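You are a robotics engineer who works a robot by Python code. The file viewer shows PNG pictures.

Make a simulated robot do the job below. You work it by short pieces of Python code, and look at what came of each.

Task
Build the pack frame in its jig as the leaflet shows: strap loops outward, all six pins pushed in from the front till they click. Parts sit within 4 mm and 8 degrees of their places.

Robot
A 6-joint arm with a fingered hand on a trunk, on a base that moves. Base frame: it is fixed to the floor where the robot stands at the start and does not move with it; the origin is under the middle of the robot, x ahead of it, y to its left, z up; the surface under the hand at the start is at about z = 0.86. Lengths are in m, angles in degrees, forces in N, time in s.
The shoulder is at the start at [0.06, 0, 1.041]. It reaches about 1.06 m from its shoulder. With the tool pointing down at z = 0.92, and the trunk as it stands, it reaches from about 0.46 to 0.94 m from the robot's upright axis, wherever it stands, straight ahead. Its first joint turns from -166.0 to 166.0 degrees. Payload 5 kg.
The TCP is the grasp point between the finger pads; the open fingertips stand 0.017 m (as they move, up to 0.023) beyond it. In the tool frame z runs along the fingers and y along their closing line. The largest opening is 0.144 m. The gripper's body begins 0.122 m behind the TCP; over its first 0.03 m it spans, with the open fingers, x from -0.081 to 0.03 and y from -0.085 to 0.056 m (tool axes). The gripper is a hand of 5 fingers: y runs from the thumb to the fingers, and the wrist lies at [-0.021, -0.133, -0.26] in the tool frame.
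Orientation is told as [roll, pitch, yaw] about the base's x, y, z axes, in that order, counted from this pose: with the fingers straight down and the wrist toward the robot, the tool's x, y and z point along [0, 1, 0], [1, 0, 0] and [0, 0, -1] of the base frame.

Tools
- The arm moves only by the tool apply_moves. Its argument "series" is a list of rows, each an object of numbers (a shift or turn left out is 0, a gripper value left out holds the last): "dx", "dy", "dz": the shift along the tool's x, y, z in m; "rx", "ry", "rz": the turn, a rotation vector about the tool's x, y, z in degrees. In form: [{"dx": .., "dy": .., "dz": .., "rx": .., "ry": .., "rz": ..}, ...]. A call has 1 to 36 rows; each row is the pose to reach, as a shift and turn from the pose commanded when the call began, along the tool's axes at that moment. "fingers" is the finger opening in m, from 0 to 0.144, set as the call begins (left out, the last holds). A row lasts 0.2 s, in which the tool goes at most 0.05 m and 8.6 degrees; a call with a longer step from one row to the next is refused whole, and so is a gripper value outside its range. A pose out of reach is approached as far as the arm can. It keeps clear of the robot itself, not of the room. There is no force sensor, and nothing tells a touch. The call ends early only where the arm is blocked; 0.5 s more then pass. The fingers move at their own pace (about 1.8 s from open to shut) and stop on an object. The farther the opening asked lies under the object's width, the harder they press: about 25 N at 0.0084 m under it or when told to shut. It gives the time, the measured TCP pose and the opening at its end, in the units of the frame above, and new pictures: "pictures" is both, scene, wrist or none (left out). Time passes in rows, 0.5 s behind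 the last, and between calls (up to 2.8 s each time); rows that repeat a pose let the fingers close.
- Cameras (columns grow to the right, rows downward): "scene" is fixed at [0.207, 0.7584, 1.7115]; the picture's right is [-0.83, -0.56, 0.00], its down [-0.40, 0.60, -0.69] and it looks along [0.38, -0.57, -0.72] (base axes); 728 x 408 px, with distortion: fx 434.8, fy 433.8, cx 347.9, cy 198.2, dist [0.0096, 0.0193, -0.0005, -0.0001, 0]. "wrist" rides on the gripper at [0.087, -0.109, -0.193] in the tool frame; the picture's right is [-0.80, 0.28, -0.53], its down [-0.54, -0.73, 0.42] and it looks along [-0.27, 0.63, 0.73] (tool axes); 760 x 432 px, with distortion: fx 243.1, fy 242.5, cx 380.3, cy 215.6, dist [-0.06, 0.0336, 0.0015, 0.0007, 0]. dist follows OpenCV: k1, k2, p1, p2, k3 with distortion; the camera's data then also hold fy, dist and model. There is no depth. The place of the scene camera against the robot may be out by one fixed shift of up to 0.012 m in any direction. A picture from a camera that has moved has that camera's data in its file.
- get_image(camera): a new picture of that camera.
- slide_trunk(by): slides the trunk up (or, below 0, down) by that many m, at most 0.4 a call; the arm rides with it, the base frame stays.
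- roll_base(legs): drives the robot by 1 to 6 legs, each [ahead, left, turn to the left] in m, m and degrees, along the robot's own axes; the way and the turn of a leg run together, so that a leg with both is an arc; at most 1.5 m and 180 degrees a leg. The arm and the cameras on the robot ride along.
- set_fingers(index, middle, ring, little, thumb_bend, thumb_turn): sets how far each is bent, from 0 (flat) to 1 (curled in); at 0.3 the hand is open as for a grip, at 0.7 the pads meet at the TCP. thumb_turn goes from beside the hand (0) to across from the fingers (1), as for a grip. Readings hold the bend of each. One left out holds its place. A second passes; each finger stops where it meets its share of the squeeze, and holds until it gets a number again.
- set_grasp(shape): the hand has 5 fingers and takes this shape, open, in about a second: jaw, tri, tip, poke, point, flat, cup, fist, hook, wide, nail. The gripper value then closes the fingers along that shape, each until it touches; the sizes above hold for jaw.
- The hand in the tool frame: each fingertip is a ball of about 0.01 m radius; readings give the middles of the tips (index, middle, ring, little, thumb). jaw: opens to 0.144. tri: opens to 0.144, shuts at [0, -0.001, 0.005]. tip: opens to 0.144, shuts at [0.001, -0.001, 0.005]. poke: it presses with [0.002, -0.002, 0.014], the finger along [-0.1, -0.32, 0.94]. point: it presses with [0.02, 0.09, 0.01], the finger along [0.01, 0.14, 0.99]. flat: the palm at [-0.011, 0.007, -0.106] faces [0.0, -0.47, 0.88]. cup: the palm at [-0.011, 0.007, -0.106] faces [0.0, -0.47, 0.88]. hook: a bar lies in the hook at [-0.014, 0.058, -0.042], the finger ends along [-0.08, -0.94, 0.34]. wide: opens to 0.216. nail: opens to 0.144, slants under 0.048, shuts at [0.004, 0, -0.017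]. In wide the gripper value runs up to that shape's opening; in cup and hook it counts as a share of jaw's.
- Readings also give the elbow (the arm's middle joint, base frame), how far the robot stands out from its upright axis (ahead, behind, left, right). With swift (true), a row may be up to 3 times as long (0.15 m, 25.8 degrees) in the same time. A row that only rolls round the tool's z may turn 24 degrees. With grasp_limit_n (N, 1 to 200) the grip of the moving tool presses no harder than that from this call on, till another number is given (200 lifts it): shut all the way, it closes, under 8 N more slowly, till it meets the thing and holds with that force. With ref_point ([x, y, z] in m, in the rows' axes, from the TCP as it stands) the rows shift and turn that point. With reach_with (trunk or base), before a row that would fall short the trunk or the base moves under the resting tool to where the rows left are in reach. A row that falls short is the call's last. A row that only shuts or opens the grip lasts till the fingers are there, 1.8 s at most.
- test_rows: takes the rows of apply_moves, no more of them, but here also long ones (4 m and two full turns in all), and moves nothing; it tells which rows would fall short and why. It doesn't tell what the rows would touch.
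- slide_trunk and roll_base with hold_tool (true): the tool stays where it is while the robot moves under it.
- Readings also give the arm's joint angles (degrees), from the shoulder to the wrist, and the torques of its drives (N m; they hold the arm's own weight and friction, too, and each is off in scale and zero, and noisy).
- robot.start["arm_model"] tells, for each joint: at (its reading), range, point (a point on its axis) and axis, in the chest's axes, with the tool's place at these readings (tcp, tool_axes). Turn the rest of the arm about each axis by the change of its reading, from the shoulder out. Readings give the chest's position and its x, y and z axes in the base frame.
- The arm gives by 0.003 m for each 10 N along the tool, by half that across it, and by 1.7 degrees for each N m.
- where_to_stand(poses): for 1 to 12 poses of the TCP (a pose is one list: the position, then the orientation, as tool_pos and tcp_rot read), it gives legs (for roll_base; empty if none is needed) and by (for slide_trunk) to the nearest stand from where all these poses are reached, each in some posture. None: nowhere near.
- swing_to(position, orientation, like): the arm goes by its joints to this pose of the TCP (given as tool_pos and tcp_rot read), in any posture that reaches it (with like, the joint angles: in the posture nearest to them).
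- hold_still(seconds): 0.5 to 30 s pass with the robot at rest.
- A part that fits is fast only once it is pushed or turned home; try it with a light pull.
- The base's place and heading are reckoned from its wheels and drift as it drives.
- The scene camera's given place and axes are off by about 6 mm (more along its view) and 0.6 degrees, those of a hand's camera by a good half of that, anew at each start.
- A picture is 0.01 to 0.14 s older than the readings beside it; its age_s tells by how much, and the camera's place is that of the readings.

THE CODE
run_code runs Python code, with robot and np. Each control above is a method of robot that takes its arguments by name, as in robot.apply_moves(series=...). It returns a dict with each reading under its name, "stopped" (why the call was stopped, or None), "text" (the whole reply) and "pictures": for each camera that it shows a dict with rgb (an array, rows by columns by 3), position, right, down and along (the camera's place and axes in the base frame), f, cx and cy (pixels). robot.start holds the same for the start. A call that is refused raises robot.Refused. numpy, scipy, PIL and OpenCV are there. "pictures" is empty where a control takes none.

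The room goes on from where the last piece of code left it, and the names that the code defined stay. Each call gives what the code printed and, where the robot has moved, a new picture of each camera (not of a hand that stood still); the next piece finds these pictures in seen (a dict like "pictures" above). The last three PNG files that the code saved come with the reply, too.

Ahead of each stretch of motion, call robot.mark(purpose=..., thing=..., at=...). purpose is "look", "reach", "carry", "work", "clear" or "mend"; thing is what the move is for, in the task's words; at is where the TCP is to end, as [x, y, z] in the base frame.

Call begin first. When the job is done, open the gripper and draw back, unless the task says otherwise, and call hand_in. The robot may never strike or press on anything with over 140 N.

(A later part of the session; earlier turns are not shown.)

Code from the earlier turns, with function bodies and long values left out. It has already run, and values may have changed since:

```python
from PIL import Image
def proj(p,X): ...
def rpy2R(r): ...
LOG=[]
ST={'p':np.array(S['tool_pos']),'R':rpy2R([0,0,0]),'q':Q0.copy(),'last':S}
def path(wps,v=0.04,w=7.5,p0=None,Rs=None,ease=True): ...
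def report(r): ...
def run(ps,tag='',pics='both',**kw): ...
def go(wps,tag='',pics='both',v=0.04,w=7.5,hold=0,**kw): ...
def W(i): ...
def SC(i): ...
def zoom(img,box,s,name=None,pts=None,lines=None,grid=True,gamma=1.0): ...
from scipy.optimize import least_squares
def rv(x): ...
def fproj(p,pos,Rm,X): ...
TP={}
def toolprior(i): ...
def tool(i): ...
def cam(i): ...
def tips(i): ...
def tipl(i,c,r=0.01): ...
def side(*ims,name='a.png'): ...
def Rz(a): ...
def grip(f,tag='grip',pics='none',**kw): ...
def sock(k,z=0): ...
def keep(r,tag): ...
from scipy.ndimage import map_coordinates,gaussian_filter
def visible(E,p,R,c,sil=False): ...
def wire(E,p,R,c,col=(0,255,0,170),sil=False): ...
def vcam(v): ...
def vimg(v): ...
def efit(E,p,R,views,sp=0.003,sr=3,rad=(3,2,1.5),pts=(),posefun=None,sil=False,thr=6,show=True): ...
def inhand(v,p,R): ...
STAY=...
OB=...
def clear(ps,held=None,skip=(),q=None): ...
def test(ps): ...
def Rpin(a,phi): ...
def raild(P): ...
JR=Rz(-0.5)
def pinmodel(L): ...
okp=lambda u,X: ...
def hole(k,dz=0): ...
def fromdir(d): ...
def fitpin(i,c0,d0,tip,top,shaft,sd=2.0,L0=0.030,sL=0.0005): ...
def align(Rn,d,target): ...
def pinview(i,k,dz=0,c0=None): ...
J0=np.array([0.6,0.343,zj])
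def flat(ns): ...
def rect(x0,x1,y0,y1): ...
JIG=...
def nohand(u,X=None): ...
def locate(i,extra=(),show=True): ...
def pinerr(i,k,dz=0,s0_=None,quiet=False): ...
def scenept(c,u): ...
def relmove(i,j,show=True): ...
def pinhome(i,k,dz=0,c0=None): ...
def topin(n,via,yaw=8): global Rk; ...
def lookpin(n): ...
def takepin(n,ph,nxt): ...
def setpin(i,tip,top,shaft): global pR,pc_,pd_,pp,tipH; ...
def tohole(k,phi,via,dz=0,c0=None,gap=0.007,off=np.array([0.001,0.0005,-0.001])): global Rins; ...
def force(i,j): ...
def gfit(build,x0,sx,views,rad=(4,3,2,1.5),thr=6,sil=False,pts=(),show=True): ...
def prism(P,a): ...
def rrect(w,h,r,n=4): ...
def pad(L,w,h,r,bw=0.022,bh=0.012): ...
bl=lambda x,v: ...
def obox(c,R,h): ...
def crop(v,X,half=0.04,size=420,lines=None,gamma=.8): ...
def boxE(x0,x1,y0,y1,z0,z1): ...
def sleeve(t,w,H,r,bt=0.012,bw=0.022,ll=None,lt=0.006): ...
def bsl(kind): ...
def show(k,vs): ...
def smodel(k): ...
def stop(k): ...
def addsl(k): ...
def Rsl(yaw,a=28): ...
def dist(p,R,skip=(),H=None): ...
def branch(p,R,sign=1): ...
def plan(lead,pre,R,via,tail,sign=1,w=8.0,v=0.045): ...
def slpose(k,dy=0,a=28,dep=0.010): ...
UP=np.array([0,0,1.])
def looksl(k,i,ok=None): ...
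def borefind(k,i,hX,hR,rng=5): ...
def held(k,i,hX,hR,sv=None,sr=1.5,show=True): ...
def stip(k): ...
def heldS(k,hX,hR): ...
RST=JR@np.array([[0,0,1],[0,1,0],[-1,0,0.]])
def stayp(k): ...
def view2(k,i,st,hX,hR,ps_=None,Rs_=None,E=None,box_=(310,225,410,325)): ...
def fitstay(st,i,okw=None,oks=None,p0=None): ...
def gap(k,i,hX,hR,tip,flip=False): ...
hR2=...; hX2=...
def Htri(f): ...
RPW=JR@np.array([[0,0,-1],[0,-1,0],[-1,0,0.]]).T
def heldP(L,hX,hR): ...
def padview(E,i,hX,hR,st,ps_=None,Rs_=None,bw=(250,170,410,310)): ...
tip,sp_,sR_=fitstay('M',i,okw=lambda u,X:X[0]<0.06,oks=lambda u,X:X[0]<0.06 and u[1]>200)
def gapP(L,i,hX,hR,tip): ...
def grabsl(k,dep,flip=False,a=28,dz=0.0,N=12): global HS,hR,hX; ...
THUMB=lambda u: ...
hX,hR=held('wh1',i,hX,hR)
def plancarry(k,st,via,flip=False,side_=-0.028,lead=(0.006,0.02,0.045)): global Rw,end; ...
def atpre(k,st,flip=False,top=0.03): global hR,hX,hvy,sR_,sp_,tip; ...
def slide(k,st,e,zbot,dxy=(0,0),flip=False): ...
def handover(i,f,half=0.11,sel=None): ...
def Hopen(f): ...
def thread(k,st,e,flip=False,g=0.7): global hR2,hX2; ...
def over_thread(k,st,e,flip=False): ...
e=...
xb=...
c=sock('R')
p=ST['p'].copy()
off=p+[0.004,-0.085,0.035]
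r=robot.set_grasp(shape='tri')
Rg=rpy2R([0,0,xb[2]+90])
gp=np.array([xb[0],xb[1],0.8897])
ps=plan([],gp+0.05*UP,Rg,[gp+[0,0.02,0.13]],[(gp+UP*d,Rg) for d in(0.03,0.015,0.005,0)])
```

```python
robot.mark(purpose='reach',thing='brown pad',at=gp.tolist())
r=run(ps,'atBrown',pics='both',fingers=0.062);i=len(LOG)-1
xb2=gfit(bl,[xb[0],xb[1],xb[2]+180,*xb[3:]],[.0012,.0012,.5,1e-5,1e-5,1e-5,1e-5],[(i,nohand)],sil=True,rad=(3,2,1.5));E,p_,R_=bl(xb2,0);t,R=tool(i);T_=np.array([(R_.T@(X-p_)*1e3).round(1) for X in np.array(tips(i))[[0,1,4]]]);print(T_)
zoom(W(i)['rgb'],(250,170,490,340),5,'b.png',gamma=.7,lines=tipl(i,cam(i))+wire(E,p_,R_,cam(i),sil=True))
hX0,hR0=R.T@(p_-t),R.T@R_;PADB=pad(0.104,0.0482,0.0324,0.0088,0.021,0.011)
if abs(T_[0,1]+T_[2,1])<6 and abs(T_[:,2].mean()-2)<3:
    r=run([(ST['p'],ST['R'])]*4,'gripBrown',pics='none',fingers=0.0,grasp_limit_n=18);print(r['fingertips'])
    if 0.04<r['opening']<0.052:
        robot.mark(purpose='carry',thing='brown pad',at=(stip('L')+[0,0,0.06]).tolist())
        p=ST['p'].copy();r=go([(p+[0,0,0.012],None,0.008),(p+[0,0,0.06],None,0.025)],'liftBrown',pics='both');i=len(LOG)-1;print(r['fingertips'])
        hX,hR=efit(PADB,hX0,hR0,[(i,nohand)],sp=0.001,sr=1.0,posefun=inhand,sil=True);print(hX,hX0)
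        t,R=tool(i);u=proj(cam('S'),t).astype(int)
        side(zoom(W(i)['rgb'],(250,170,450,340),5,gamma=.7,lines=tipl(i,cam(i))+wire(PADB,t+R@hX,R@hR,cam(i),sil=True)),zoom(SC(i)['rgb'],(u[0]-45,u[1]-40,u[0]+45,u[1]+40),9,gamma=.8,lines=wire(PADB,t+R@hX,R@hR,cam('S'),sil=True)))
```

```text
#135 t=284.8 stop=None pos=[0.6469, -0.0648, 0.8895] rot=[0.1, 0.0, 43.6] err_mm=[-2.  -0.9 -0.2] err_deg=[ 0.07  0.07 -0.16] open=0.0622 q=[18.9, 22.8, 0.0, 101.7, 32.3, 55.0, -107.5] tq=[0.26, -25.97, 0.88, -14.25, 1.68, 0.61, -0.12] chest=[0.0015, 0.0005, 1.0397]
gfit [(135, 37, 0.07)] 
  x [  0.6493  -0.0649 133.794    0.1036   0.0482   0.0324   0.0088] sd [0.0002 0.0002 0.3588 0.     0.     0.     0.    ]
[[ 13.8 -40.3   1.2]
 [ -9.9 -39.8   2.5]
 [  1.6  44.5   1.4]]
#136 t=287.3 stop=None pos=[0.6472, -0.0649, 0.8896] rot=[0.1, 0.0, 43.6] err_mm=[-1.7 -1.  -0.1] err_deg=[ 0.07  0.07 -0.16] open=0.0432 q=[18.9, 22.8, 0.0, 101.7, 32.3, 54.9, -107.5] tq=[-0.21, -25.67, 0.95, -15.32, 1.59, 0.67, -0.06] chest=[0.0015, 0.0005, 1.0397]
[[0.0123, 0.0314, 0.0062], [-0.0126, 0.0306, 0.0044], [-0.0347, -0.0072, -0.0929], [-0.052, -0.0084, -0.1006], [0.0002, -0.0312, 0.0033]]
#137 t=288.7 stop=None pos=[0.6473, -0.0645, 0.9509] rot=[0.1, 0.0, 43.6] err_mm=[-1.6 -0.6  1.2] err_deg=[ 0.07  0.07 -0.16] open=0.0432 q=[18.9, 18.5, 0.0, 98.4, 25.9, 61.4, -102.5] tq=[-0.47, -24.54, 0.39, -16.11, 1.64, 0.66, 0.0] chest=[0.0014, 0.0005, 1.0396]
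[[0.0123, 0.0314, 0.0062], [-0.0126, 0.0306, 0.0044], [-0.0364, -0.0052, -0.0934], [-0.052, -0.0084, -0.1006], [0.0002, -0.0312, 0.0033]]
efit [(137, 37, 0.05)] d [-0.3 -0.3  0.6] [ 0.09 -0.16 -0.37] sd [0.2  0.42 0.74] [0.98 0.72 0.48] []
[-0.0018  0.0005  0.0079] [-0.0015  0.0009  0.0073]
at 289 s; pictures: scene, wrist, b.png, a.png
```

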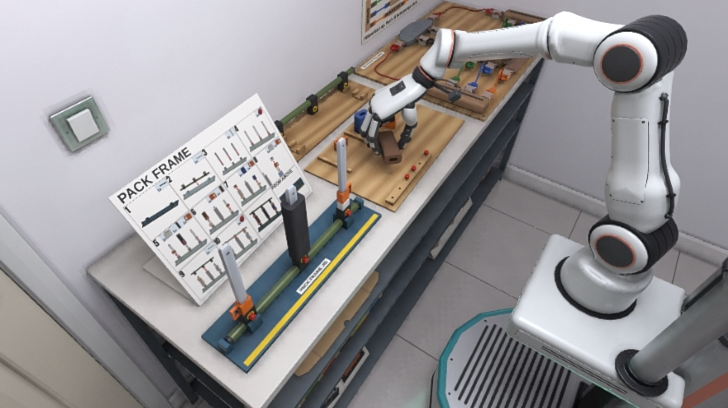

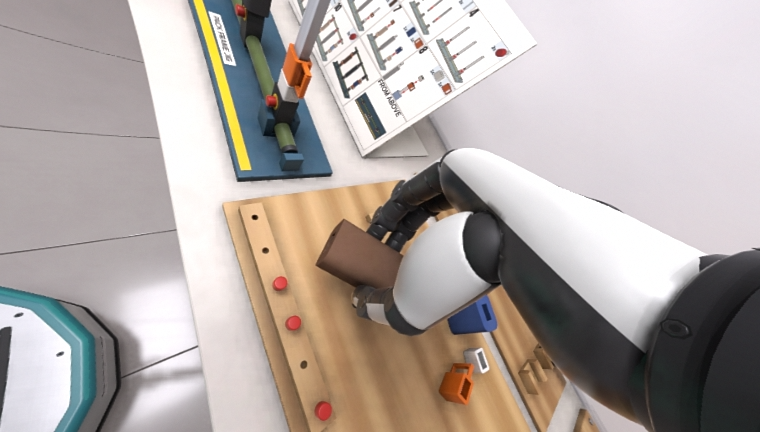

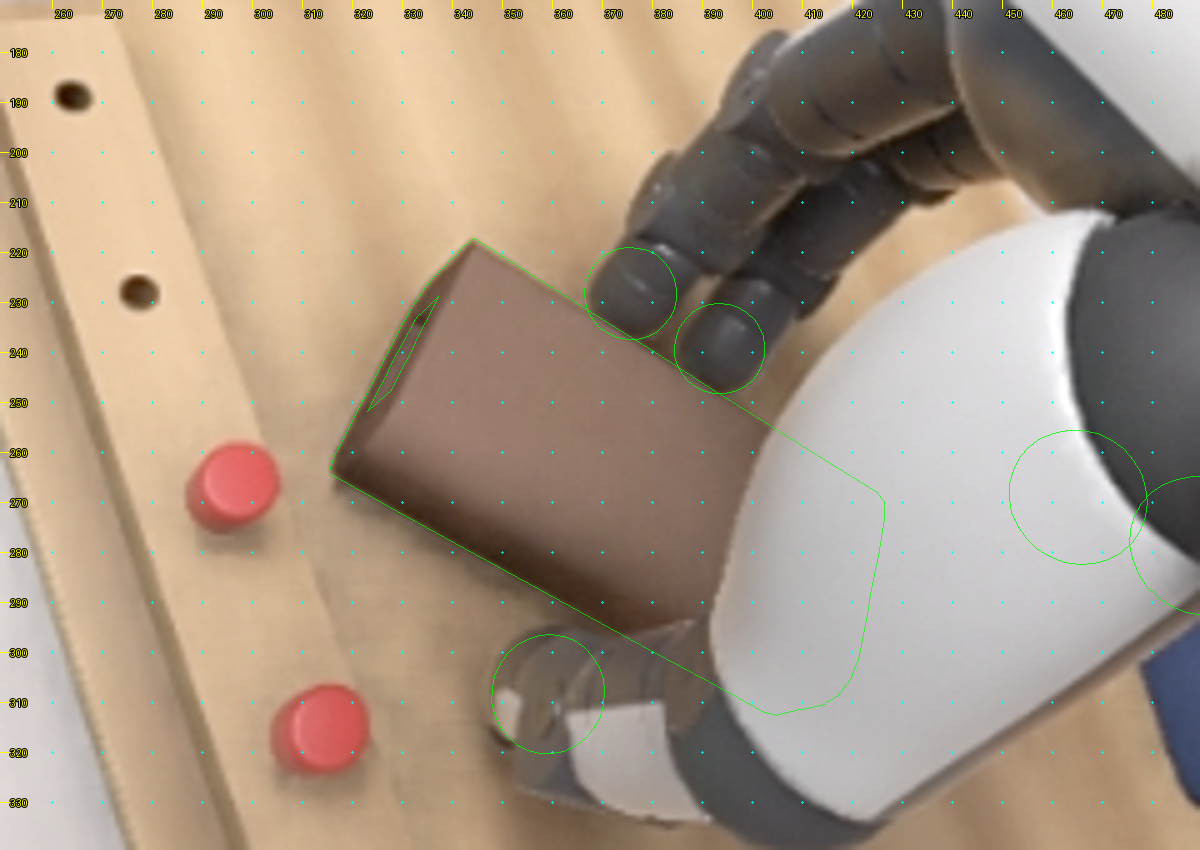

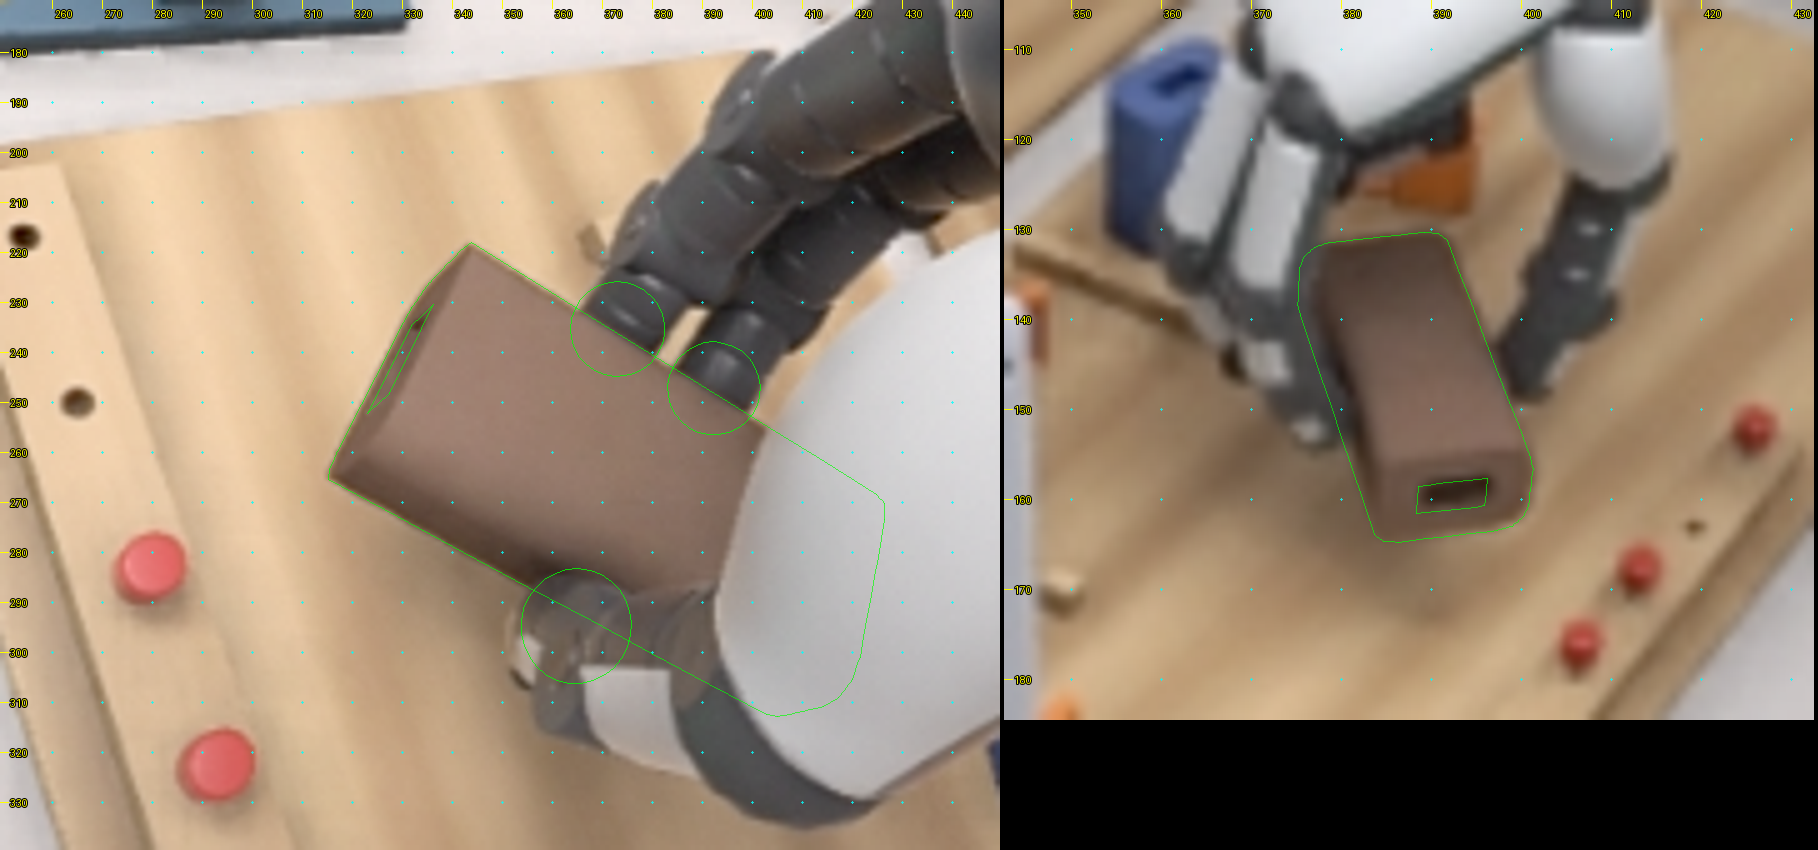

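```python
del OB['brown'];HS=Htri(0.044)
Rw=RPW@hR.T;end=stip('L')+[0,0,0.006]-Rw@(hX+hR@[0.052,0,0])+[0.002,0.0015,-0.001];p=ST['p']
ps=plan([],end+0.02*UP,Rw,[p+[0,0,0.25],[0.64,0.1,1.29],[0.63,0.48,1.27]],[(end+UP*d,Rw) for d in(0.008,0.002,0)],sign=-1)
qs=clear(ps,heldP(0.104,hX,hR));print(qs[::3].round())
dm=min(min([v[0] for v in dist(p_,R_,('stayL',),np.r_[HS,heldP(0.104,hX,hR)]).values()]+[30]) for p_,R_ in ps);print(dm)
if test(ps) and dm>=25:
    r=run(ps,'preBrown',pics='both');i=len(LOG)-1
    tip,sp_,sR_=fitstay('L',i,okw=lambda u,X:X[0]<0.04,oks=lambda u,X:X[0]<0.04 and u[1]>258)
    padview(PADB,i,hX,hR,'L',sp_,sR_)
```

```text
rows 21 ikerr 0.0 qend [ -51.   12.    0.  106.   38.  -37. -105.] maxstep 8.0 clear(d,row,sphere) {'stayL': (0.0, 20, 37), 'stayM': (0.058, 13, 38), 'stayR': (0.038, 8, 37), 'pins': (0.056, 0, 38)}
[[  18.   15.    0.  100.   26.   59. -103.]
 [  11.   -4.    0.  109.   28.   44. -103.]
 [  -3.  -16.    0.  115.   31.   27. -104.]
 [ -19.  -18.    0.  117.   33.   11. -105.]
 [ -34.  -11.    0.  114.   35.   -3. -106.]
 [ -46.    2.    0.  108.   37.  -20. -107.]
 [ -51.   12.    0.  106.   39.  -36. -106.]]
30
every row is in reach
#138 t=293.9 stop=None pos=[0.6287, 0.5131, 1.1938] rot=[-89.6, -0.7, 89.8] err_mm=[-1.7 -1.5 -0.4] err_deg=[0.08 0.16 0.27] open=0.0417 q=[-50.9, 11.5, 0.0, 107.2, 37.2, -37.1, -103.7] tq=[-0.05, -25.1, 0.33, -17.56, -0.72, -3.15, 0.12] chest=[0.0002, 0.0008, 1.0406]
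gfit [(138, 178, 0.47), ('S138', 15, 0.13)] 
  x [-0.0017  0.0011  0.0001] sd [0.0005 0.0003 0.0002]
at 294 s; pictures: scene, wrist, a.png
```

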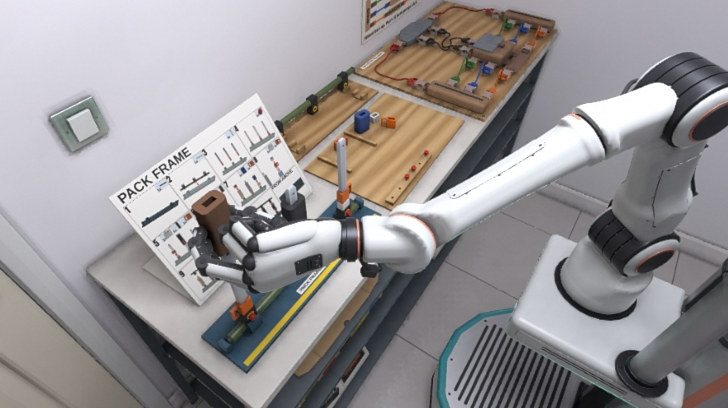

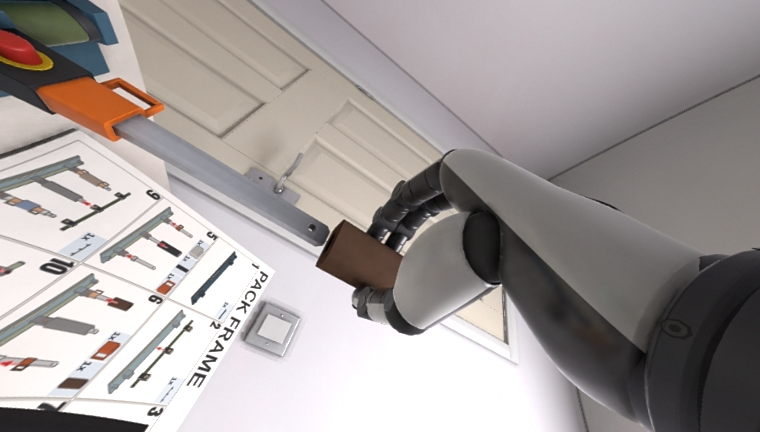

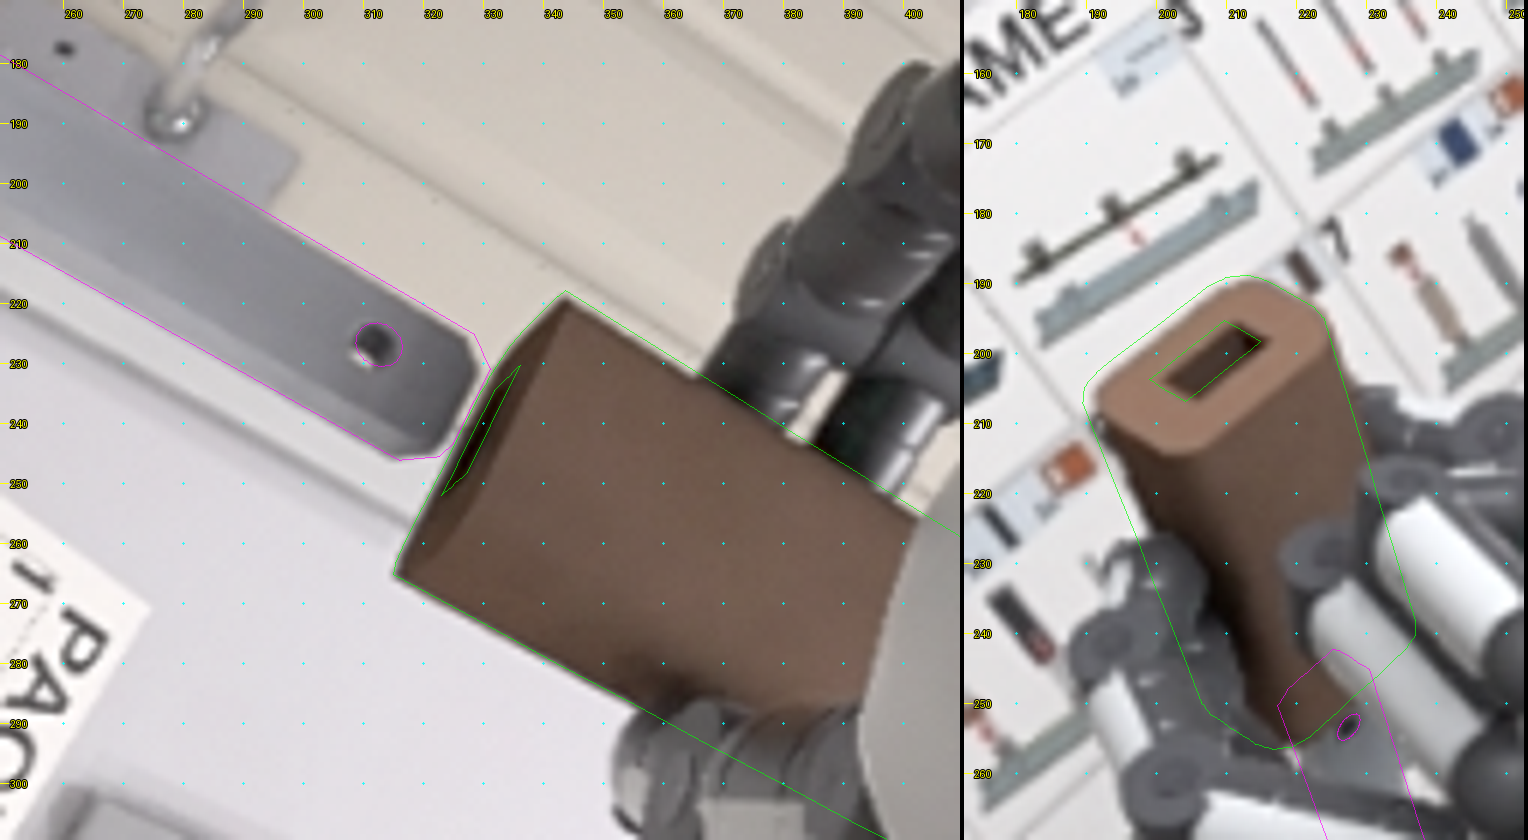

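```python
def mfit(parts,x0,sx,rad=(2.5,1.5),thr=6,show=True):
    """parts: (E, pose(x,view)->(p,R), [(view,ok)]) ; silhouettes and face loops"""
    x0=np.array(x0,float);x=x0.copy();sx=np.array(sx,float);imgs={}
    def prw(c,X): return fproj(c,c['position'],np.c_[c['right'],c['down'],c['along']],X)
    for r_ in rad:
        M=[]
        for E,pf,views in parts:
            for v,ok in views:
                if v not in imgs: imgs[v]=gaussian_filter(vimg(v).astype(float)**0.7*5.3,(0.5,0.5,0))
                img=imgs[v];c=vcam(v);pw,Rw=pf(x,v);rows=[]
                for a,b_ in visible(E,pw,Rw,c,True):
                    L=np.linalg.norm(np.diff(prw(c,pw+np.array([a,b_])@Rw.T),axis=0));n=max(1,int(L/3))
                    if L<1.2 or L>2000: continue
                    X=a+np.outer((np.arange(n)+.5)/n,b_-a);u=prw(c,pw+X@Rw.T);t=prw(c,pw+(X+(b_-a)*0.01)@Rw.T)-u;t/=np.linalg.norm(t,axis=1)[:,None];nn=np.c_[-t[:,1],t[:,0]]
                    for Xk,uk,nk,tk in zip(X,u,nn,t):
                        if not(4<uk[0]<img.shape[1]-4 and 4<uk[1]<img.shape[0]-4) or (ok and not ok(uk,Xk)):continue
                        s=np.arange(-r_-.5,r_+.51,.25);pr_=0
                        for o in(-.7,0,.7):
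                            q=uk+o*tk+np.outer(s,nk);pr_=pr_+np.array([map_coordinates(img[...,ch],[q[:,1],q[:,0]],order=1) for ch in range(3)]).T/3
                        gm=np.linalg.norm(pr_[4:]-pr_[:-4],axis=1);sm=s[2:-2];j=np.argmax(gm*np.exp(-sm**2/(4*r_**2)))
                        while 0<j<len(gm)-1 and max(gm[j-1],gm[j+1])>gm[j]: j+=1 if gm[j+1]>gm[j-1] else -1
                        if gm[j]<thr or j in(0,len(gm)-1):continue
                        lo,hi=max(0,j-3),min(len(gm),j+4);ww=np.clip(gm[lo:hi]-0.7*gm[j],0,None)
                        rows.append((Xk,nk,uk+nk*(ww@sm[lo:hi])/ww.sum()))
                if rows:M.append((pf,v,c,*[np.array(a) for a in zip(*rows)]))
        def errs(x):
            o=[]
            for pf,v,c,X,N,U in M:
                pw,Rw=pf(x,v);o.append(((prw(c,pw+X@Rw.T)-U)*N).sum(1))
            return o
        def res(x):
            es=errs(x);wt=np.concatenate([np.full(len(e),min(1,np.sqrt(60/len(e)))) for e in es]);e=np.concatenate(es)/0.35
            return np.r_[np.sign(e)*np.sqrt(np.log1p(e*e))*0.6*wt,(x-x0)/sx]
        s=least_squares(res,x,x_scale=sx);x=s.x
    if show:print('mfit',[(m_[1],len(e),float(np.median(np.abs(e)).round(2))) for m_,e in zip(M,errs(x))],'\n  x/sx',((x-x0)/sx).round(1))
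    return x
def staypose(st,l):
    Rn=rv([-l[1]/0.24,l[0]/0.24,0]);return stip(st)+JR@[l[0],l[1],0]-Rn@JR@[0,0,0.12],Rn@RST
def joint(i,E,hX,hR,okh,stays,leans=None,sp=0.0008,sr=0.8,jig=True):
    """tool pose, pose in the hand and the stays' lean from the wrist and scene pictures i"""
    TP.pop(i,None);t,R=toolprior(i);sv=f'S{i}'
    tc=lambda x:(t+x[:3],rv(x[3:6])@R)
    def world(p,Rm,x,v):
        if v==sv: return p,Rm
        t2,R2=tc(x);D=R@R2.T;return t+D@(p-t2),D@Rm
    def hp(x,v):
        t2,R2=tc(x) if v==sv else (t,R);return t2+R2@(hX+x[6:9]),R2@rv(x[9:12])@hR
    parts=[(E,hp,[(i,okh[0]),(sv,okh[1])])];x0=[0]*12;sx=[0.001]*3+[0.0025]*3+[sp]*3+[np.radians(sr)]*3
    if jig: parts.append((JIG,lambda x,v:world(np.array(J0),np.eye(3),x,v),[(i,nohand)]))
    for n,(st,(okw,oks)) in enumerate(stays.items()):
        parts.append((STAY,lambda x,v,n=n,st=st:world(*staypose(st,x[12+2*n:14+2*n]),x,v),[(v,o) for v,o in((i,okw),(sv,oks)) if o]));x0+=list((leans or {}).get(st,(0,0.001)));sx+=[0.002,0.0007]
    x=mfit(parts,x0,sx);TP[i]=tc(x);ln={st:x[12+2*n:14+2*n] for n,st in enumerate(stays)};print('  leans mm',{k:(v*1e3).round(1).tolist() for k,v in ln.items()})
    return hX+x[6:9],rv(x[9:12])@hR,ln
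i=138
hX,hR,ln=joint(i,PADB,hX,hR,(nohand,lambda u,X:u[1]<222 and u[0]<227),{'L':(lambda u,X:X[0]<0.04,lambda u,X:X[0]<0.04 and 266<u[1]<290 or (X[0]<-0.09 and X[0]>-0.11 and abs(X[1])<0.005))},{'L':(-0.0012,0.001)},jig=False)
sp_,sR_=staypose('L',ln['L']);tip=stip('L')+JR@[*ln['L'],0];e=gapP(0.104,i,hX,hR,tip);padview(PADB,i,hX,hR,'L',sp_,sR_)
```

```text
mfit [(138, 40, 0.11), ('S138', 33, 0.24), (138, 172, 0.12), ('S138', 8, 0.33)] 
  x/sx [-1.  -1.  -1.2 -1.  -0.3 -0.  -0.4 -0.5  0.   0.  -0.8  0.   0.6 -0.4]
  leans mm {'L': [-0.1, 0.7]}
bore-tip mm [ 0.1 -1.2  3. ] turn [ 0.02 -0.47  0.13]
at 294 s; pictures: a.png
```

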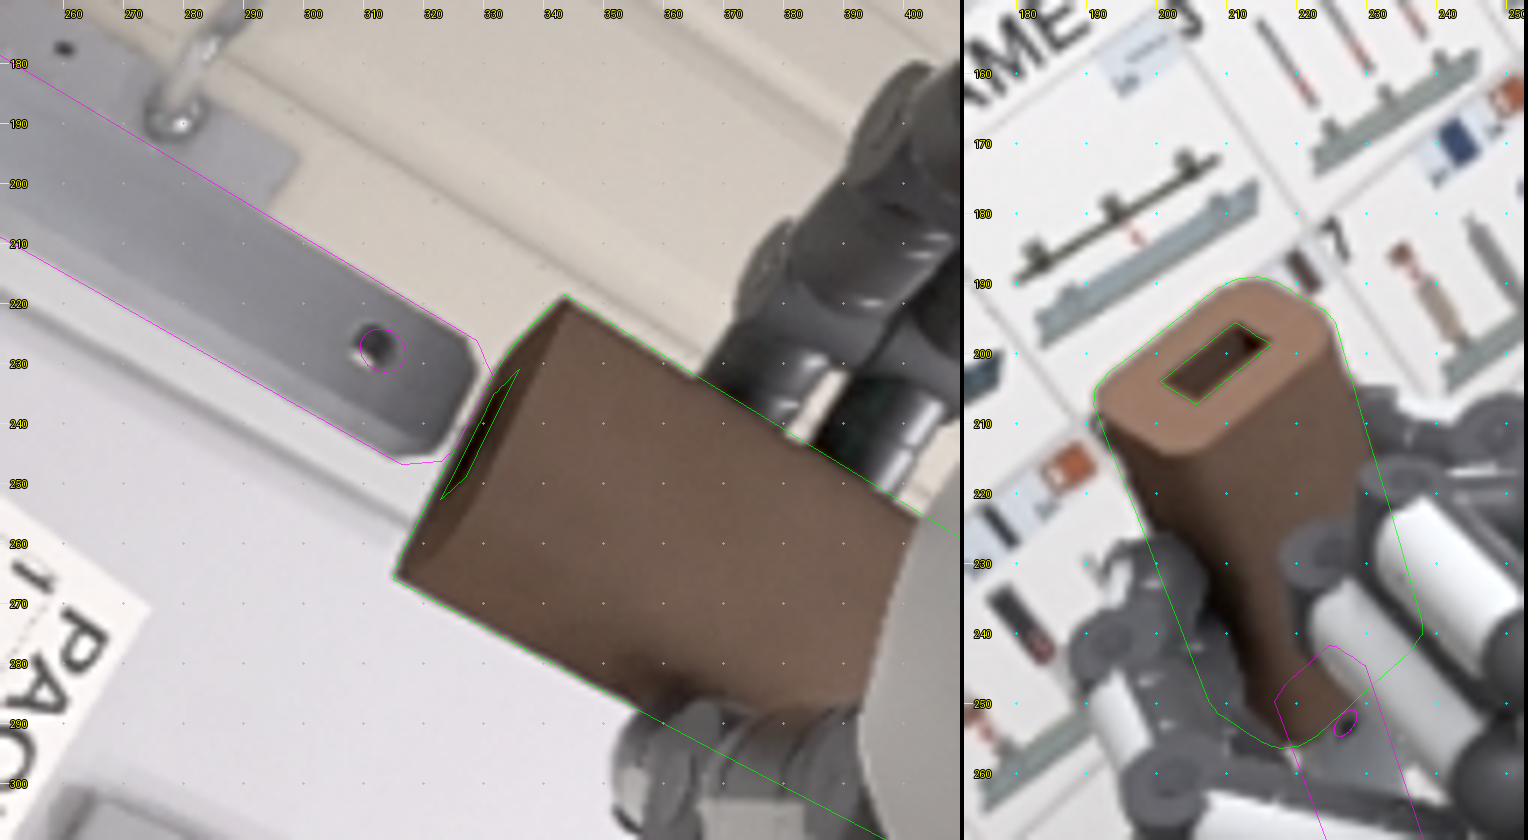

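```python
i0=i;p=ST['p'].copy();pn=p+[-0.0005,0.0008,0]
r=go([(pn+[0,0,-0.003],None,0.003),(pn+[0,0,-0.012],None,0.004),(pn+[0,0,-0.026],None,0.007)],'onBrown',pics='both');i=len(LOG)-1
print(force(i,i0));e=gapP(0.104,i,hX,hR,tip);padview(PADB,i,hX,hR,'L',sp_,sR_)
```

```text
#139 t=295.6 stop=None pos=[0.6282, 0.5144, 1.1688] rot=[-89.7, -0.7, 89.7] err_mm=[-1.7 -1.   0.6] err_deg=[0.08 0.06 0.17] open=0.0421 q=[-51.1, 13.4, 0.0, 108.7, 36.1, -40.8, -100.0] tq=[-0.42, -25.84, 0.01, -17.78, -0.59, -3.18, 0.09] chest=[0.0003, 0.001, 1.0405]
(array([-2.2512, -1.6243,  0.3681]), array([ 0.14,  0.11,  0.32,  0.54, -0.09, -0.04,  0.01]))
bore-tip mm [ -0.1   0.6 -21. ] turn [ 0.18 -0.53  0.12]
at 296 s; pictures: scene, wrist, a.png
```

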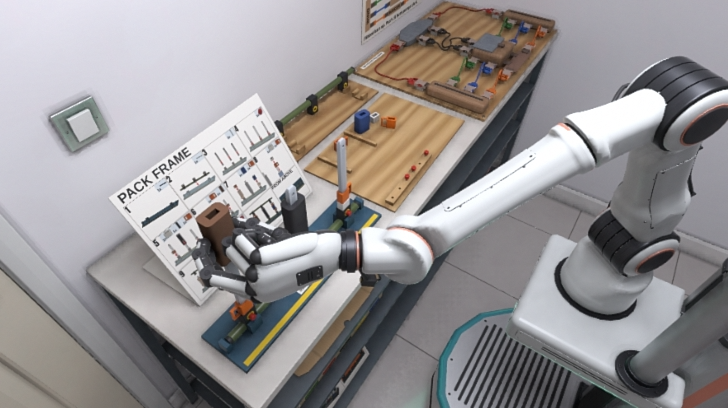

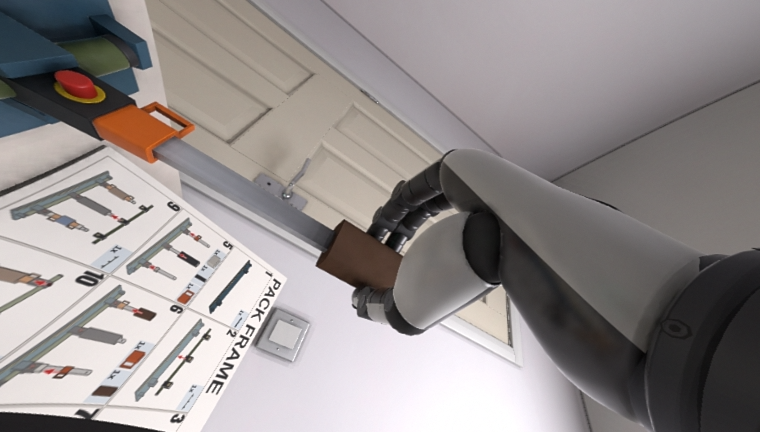

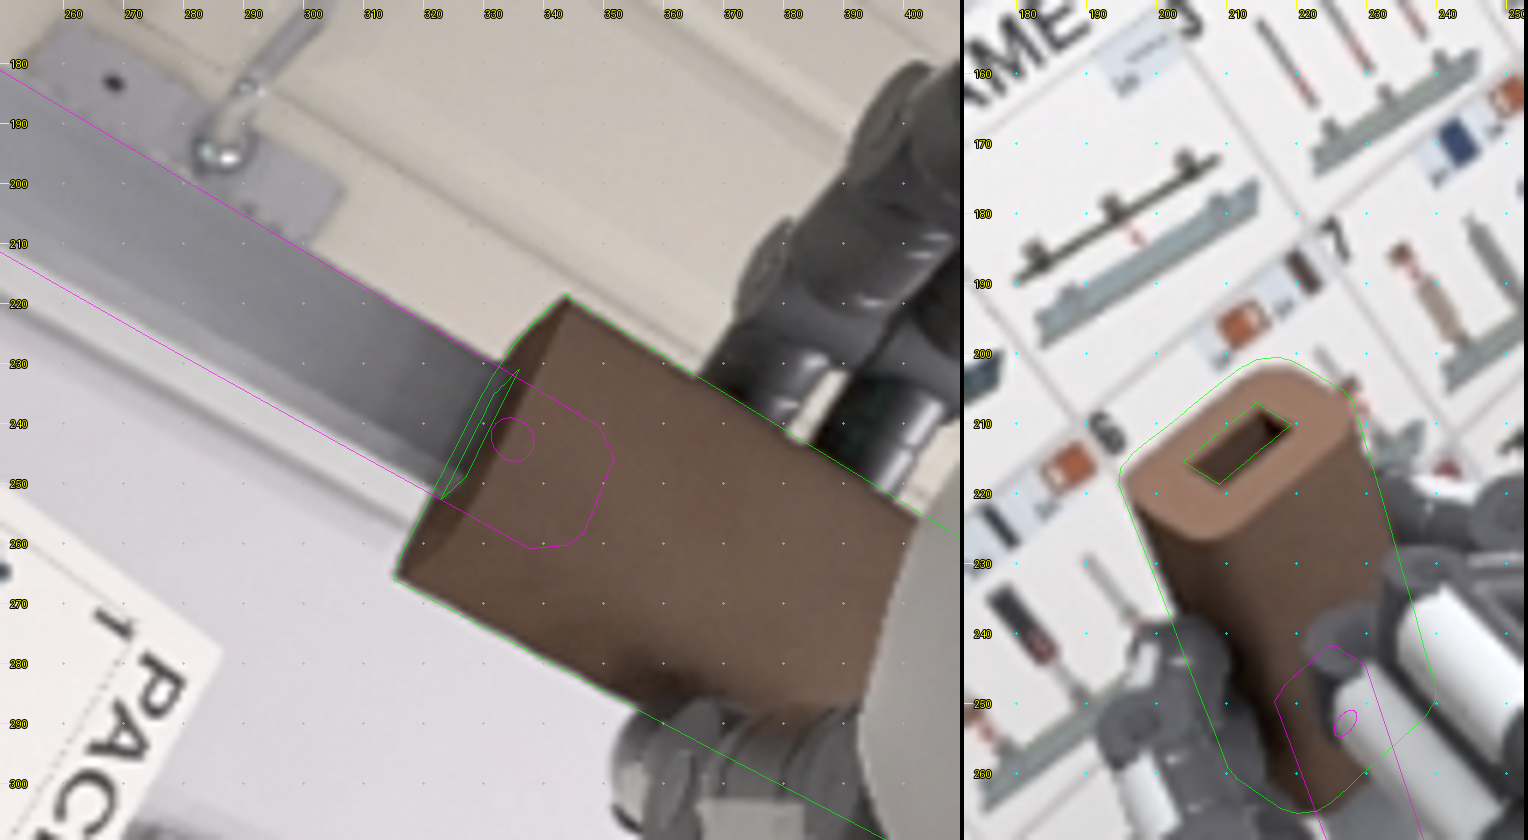

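```python
p=ST['p'].copy();D=1.139-0.021-0.9656
ps=path([(p+[0.0005,0,-0.03],None,0.018),(p+[0.001,0,-D+0.012],None,0.022),(p+[0.001,0,-D],None,0.006)]);clear(ps,skip=('stayL',))
if test(ps):
    r=run(ps,'downBrown',pics='both');i=len(LOG)-1
    locate(i);e=gapP(0.104,i,hX,hR,sock('L')+[0,0,0.049]);padview(PADB,i,hX,hR,'L',sp_,sR_)
```

```text
rows 10 ikerr 0.0 qend [-51.  29.   0. 112.  35. -62. -84.] maxstep 3.0 clear(d,row,sphere) {'stackL': (0.029, 9, 0)}
every row is in reach
#140 t=297.9 stop=None pos=[0.6298, 0.5137, 1.0171] rot=[-89.7, -0.8, 89.7] err_mm=[-1.1 -1.7  1.3] err_deg=[0.18 0.06 0.17] open=0.0423 q=[-50.9, 28.2, 0.0, 113.1, 34.7, -62.1, -83.5] tq=[0.12, -27.12, 0.6, -14.56, -0.36, -2.81, 0.14] chest=[0.0004, 0.001, 1.0406]
efit [(140, 9, 0.1)] d [-0.  -0.   0.8] [0.02 0.02 0.  ] sd [0.9  0.38 0.34] [0.13 0.15 0.15] []
bore-tip mm [1.4 0.9 0. ] turn [ 0.18 -0.62  0.06]
at 298 s; pictures: scene, wrist, a.png
```

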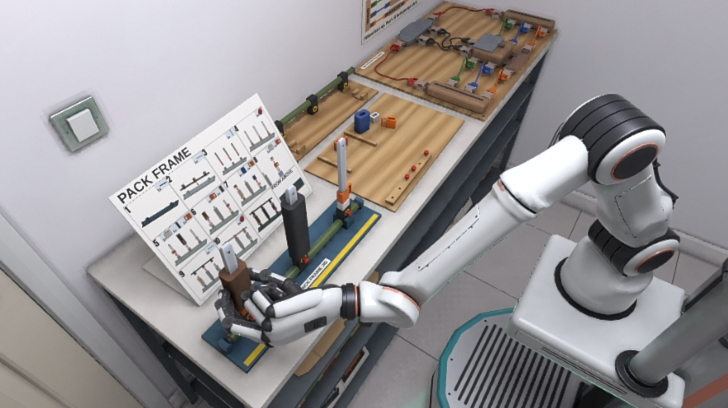

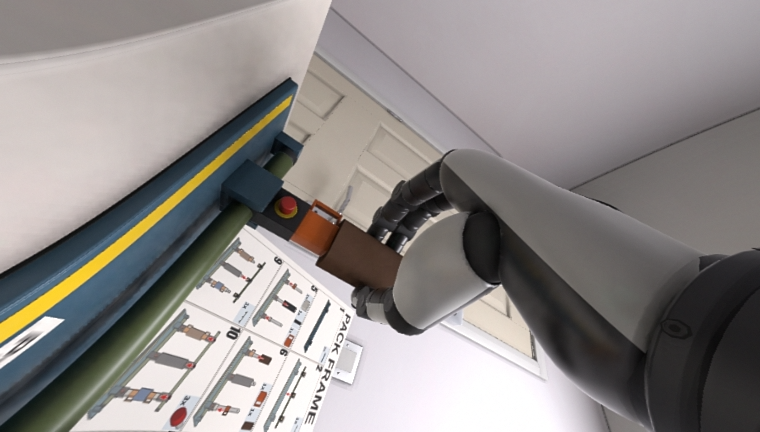

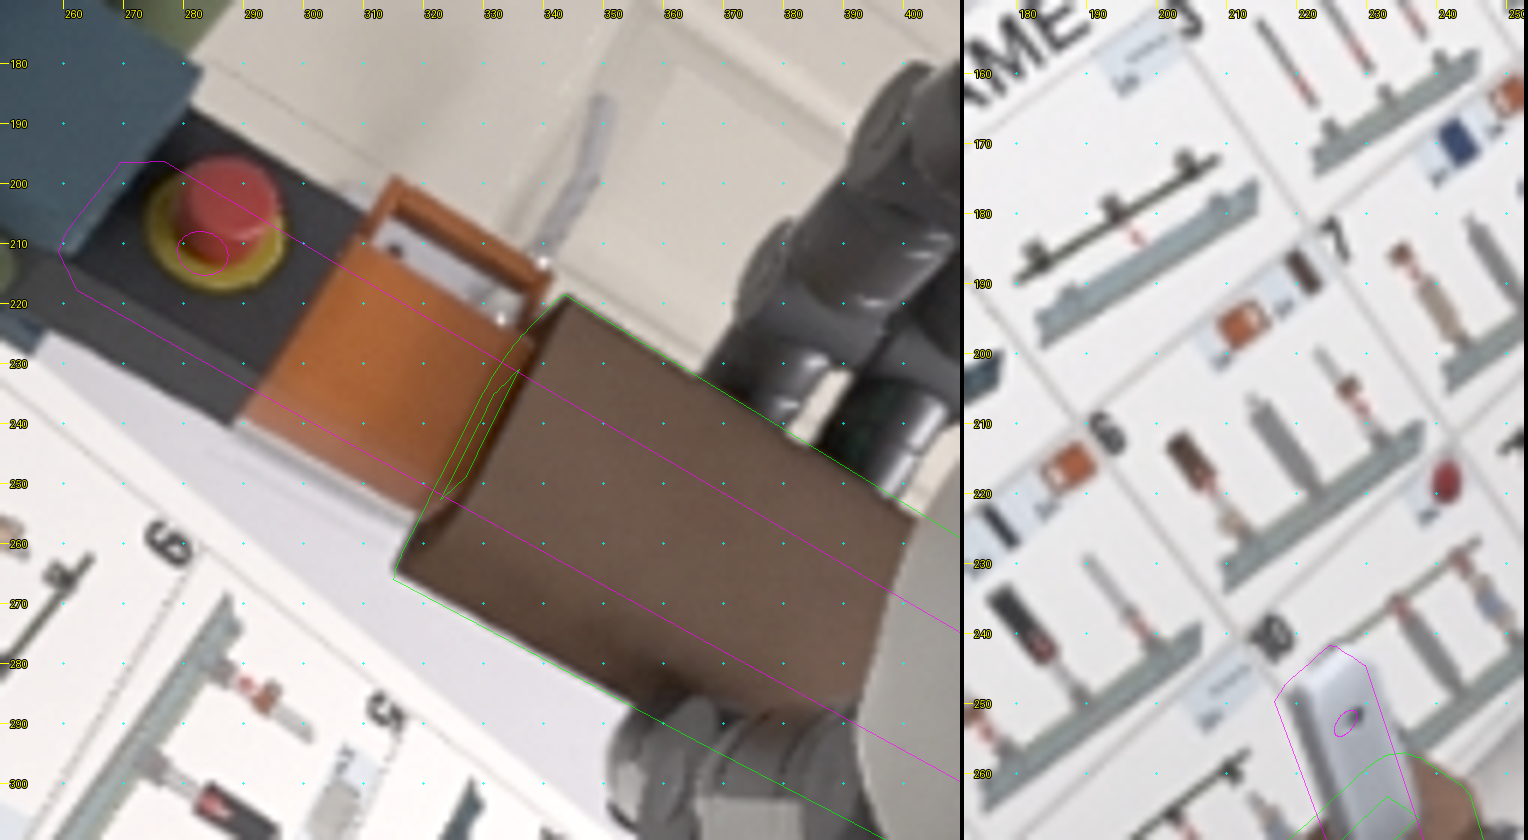

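```python
p=ST['p'].copy();robot.mark(purpose='clear',thing='brown pad',at=(p+[-0.06,0,0.03]).tolist())
grip(0.062,'relBrown')
r=go([(p+[-0.035,0,0.006],None,0.018),(p+[-0.062,-0.005,0.035],None,0.025)],'offBrown',pics='both');i=len(LOG)-1
r=robot.set_grasp(shape='tip');keep(r,'tip');report(r)
c=sock('L');OB['padL']=obox(c+[0,0,0.049+0.052],JR,[0.0165,0.0245,0.052])
HS=Hopen(0.046);gp,Rg=slpose('blue',0,28,0.014)
ps=plan([],gp+0.045*UP,Rg,[[0.555,0.5,1.27],[0.68,0.2,1.3],gp+[-0.02,0.05,0.27]],[(gp+UP*d,Rg) for d in(0.027,0.013,0.004,0)])
qs=clear(ps);dmin=min(min([v[0] for v in dist(p_,R_,(),Hopen(0.13)).values()]+[30]) for p_,R_ in ps[:7]);print(dmin);test(ps);print(qs[::3].round())
```

```text
#141 t=299.4 stop=None pos=[0.6298, 0.5136, 1.0168] rot=[-89.6, -0.7, 89.7] err_mm=[-1.1 -1.8  1. ] err_deg=[0.08 0.16 0.17] open=0.0619 q=[-50.9, 28.1, 0.0, 113.1, 34.7, -61.9, -83.6] tq=[-0.19, -27.78, 0.4, -14.73, -0.54, -3.2, 0.01] chest=[0.0003, 0.001, 1.0406]
   tips [0.0121, 0.0406, 0.0047] [-0.0128, 0.0417, 0.0056] [0.0004, -0.042, 0.0041]
#142 t=300.9 stop=None pos=[0.567, 0.5069, 1.0509] rot=[-89.6, -0.7, 89.7] err_mm=[-1.9 -3.5  0.1] err_deg=[0.08 0.16 0.17] open=0.0619 q=[-56.8, 19.1, 0.0, 120.7, 42.2, -62.0, -88.5] tq=[-0.24, -24.42, 0.64, -14.97, -0.64, -3.31, 0.04] chest=[0.0001, 0.0009, 1.0405]
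#143 t=301.8 stop=None pos=[0.567, 0.5069, 1.0507] rot=[-89.7, -0.7, 89.7] err_mm=[-1.9 -3.5 -0.1] err_deg=[0.08 0.06 0.17] open=0.1388 q=[-56.8, 19.2, 0.0, 120.7, 42.2, -62.1, -88.4] tq=[-0.5, -24.19, 0.49, -14.65, -0.76, -3.1, 0.08] chest=[0.0001, 0.0009, 1.0406]
rows 26 ikerr 0.0 qend [ 26.  40.   0.  77.  40.  43. -45.] maxstep 7.0 clear(d,row,sphere) {'table': (0.038, 25, 6), 'tray': (0.032, 25, 6), 'blue': (0.007, 25, 1), 'stayL': (0.037, 2, 5), 'stayM': (0.051, 4, 1), 'stayR': (0.059, 9, 1), 'or3': (0.042, 25, 13), 'wh2': (0.042, 25, 12), 'ribs': (0.04, 25, 6), 'padL': (0.032, 0, 5)}
30
every row is in reach
[[-57.  17.   0. 120.  42. -59. -88.]
 [-50.  -0.   0. 121.  41. -40. -79.]
 [-36. -10.   0. 121.  39. -23. -72.]
 [-21. -12.   0. 117.  38.  -9. -65.]
 [ -5.  -7.   0. 111.  37.   5. -59.]
 [  9.   4.   0. 101.  36.  19. -53.]
 [ 20.  21.   0.  88.  35.  34. -46.]
 [ 26.  37.   0.  75.  34.  46. -41.]
 [ 26.  39.   0.  77.  39.  43. -45.]]
at 302 s; pictures: scene, wrist
```

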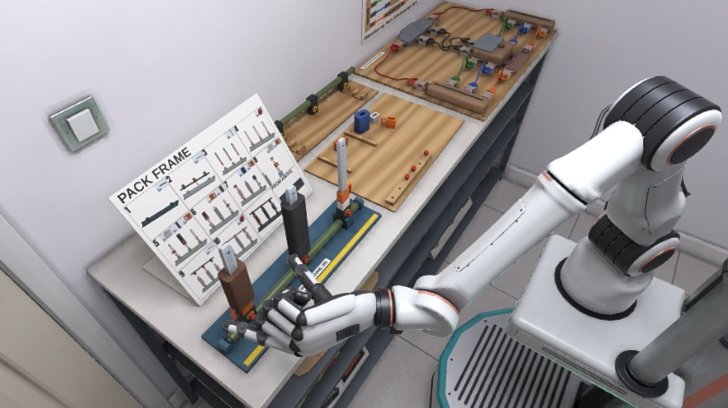

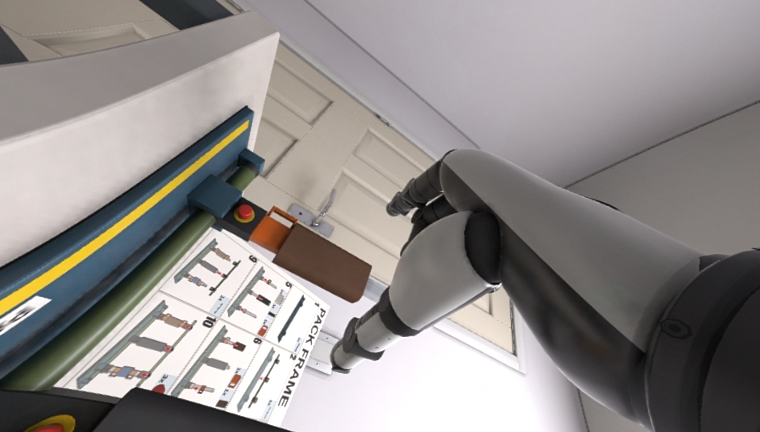

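```python
robot.mark(purpose='reach',thing='blue pad',at=gp.tolist())
r=run(ps,'atBlue',pics='both',fingers=0.046);po,Ro=looksl('blue',len(LOG)-1,ok=lambda u,X:X[2]>-0.001 and u[0]<391)
```

```text
#144 t=308.1 stop=None pos=[0.8051, -0.1794, 0.9167] rot=[28.1, -0.3, -16.6] err_mm=[-1.  -1.3 -0.3] err_deg=[0.11 0.08 0.05] open=0.0446 q=[25.7, 39.1, 0.0, 78.2, 40.1, 42.7, -45.8] tq=[-0.09, -33.6, 0.64, -16.33, 1.43, -0.34, -0.23] chest=[0.0017, -0.0002, 1.0407]
efit [(144, 38, 0.12)] d [ 0.4 -0.3  0.3] [ 0.01 -0.16 -0.09] sd [0.56 0.19 0.92] [0.66 0.64 0.6 ] []
pinch in sleeve frame mm [ -1.   -0.9 -13.8]
at 308 s; pictures: scene, wrist, a.png
```

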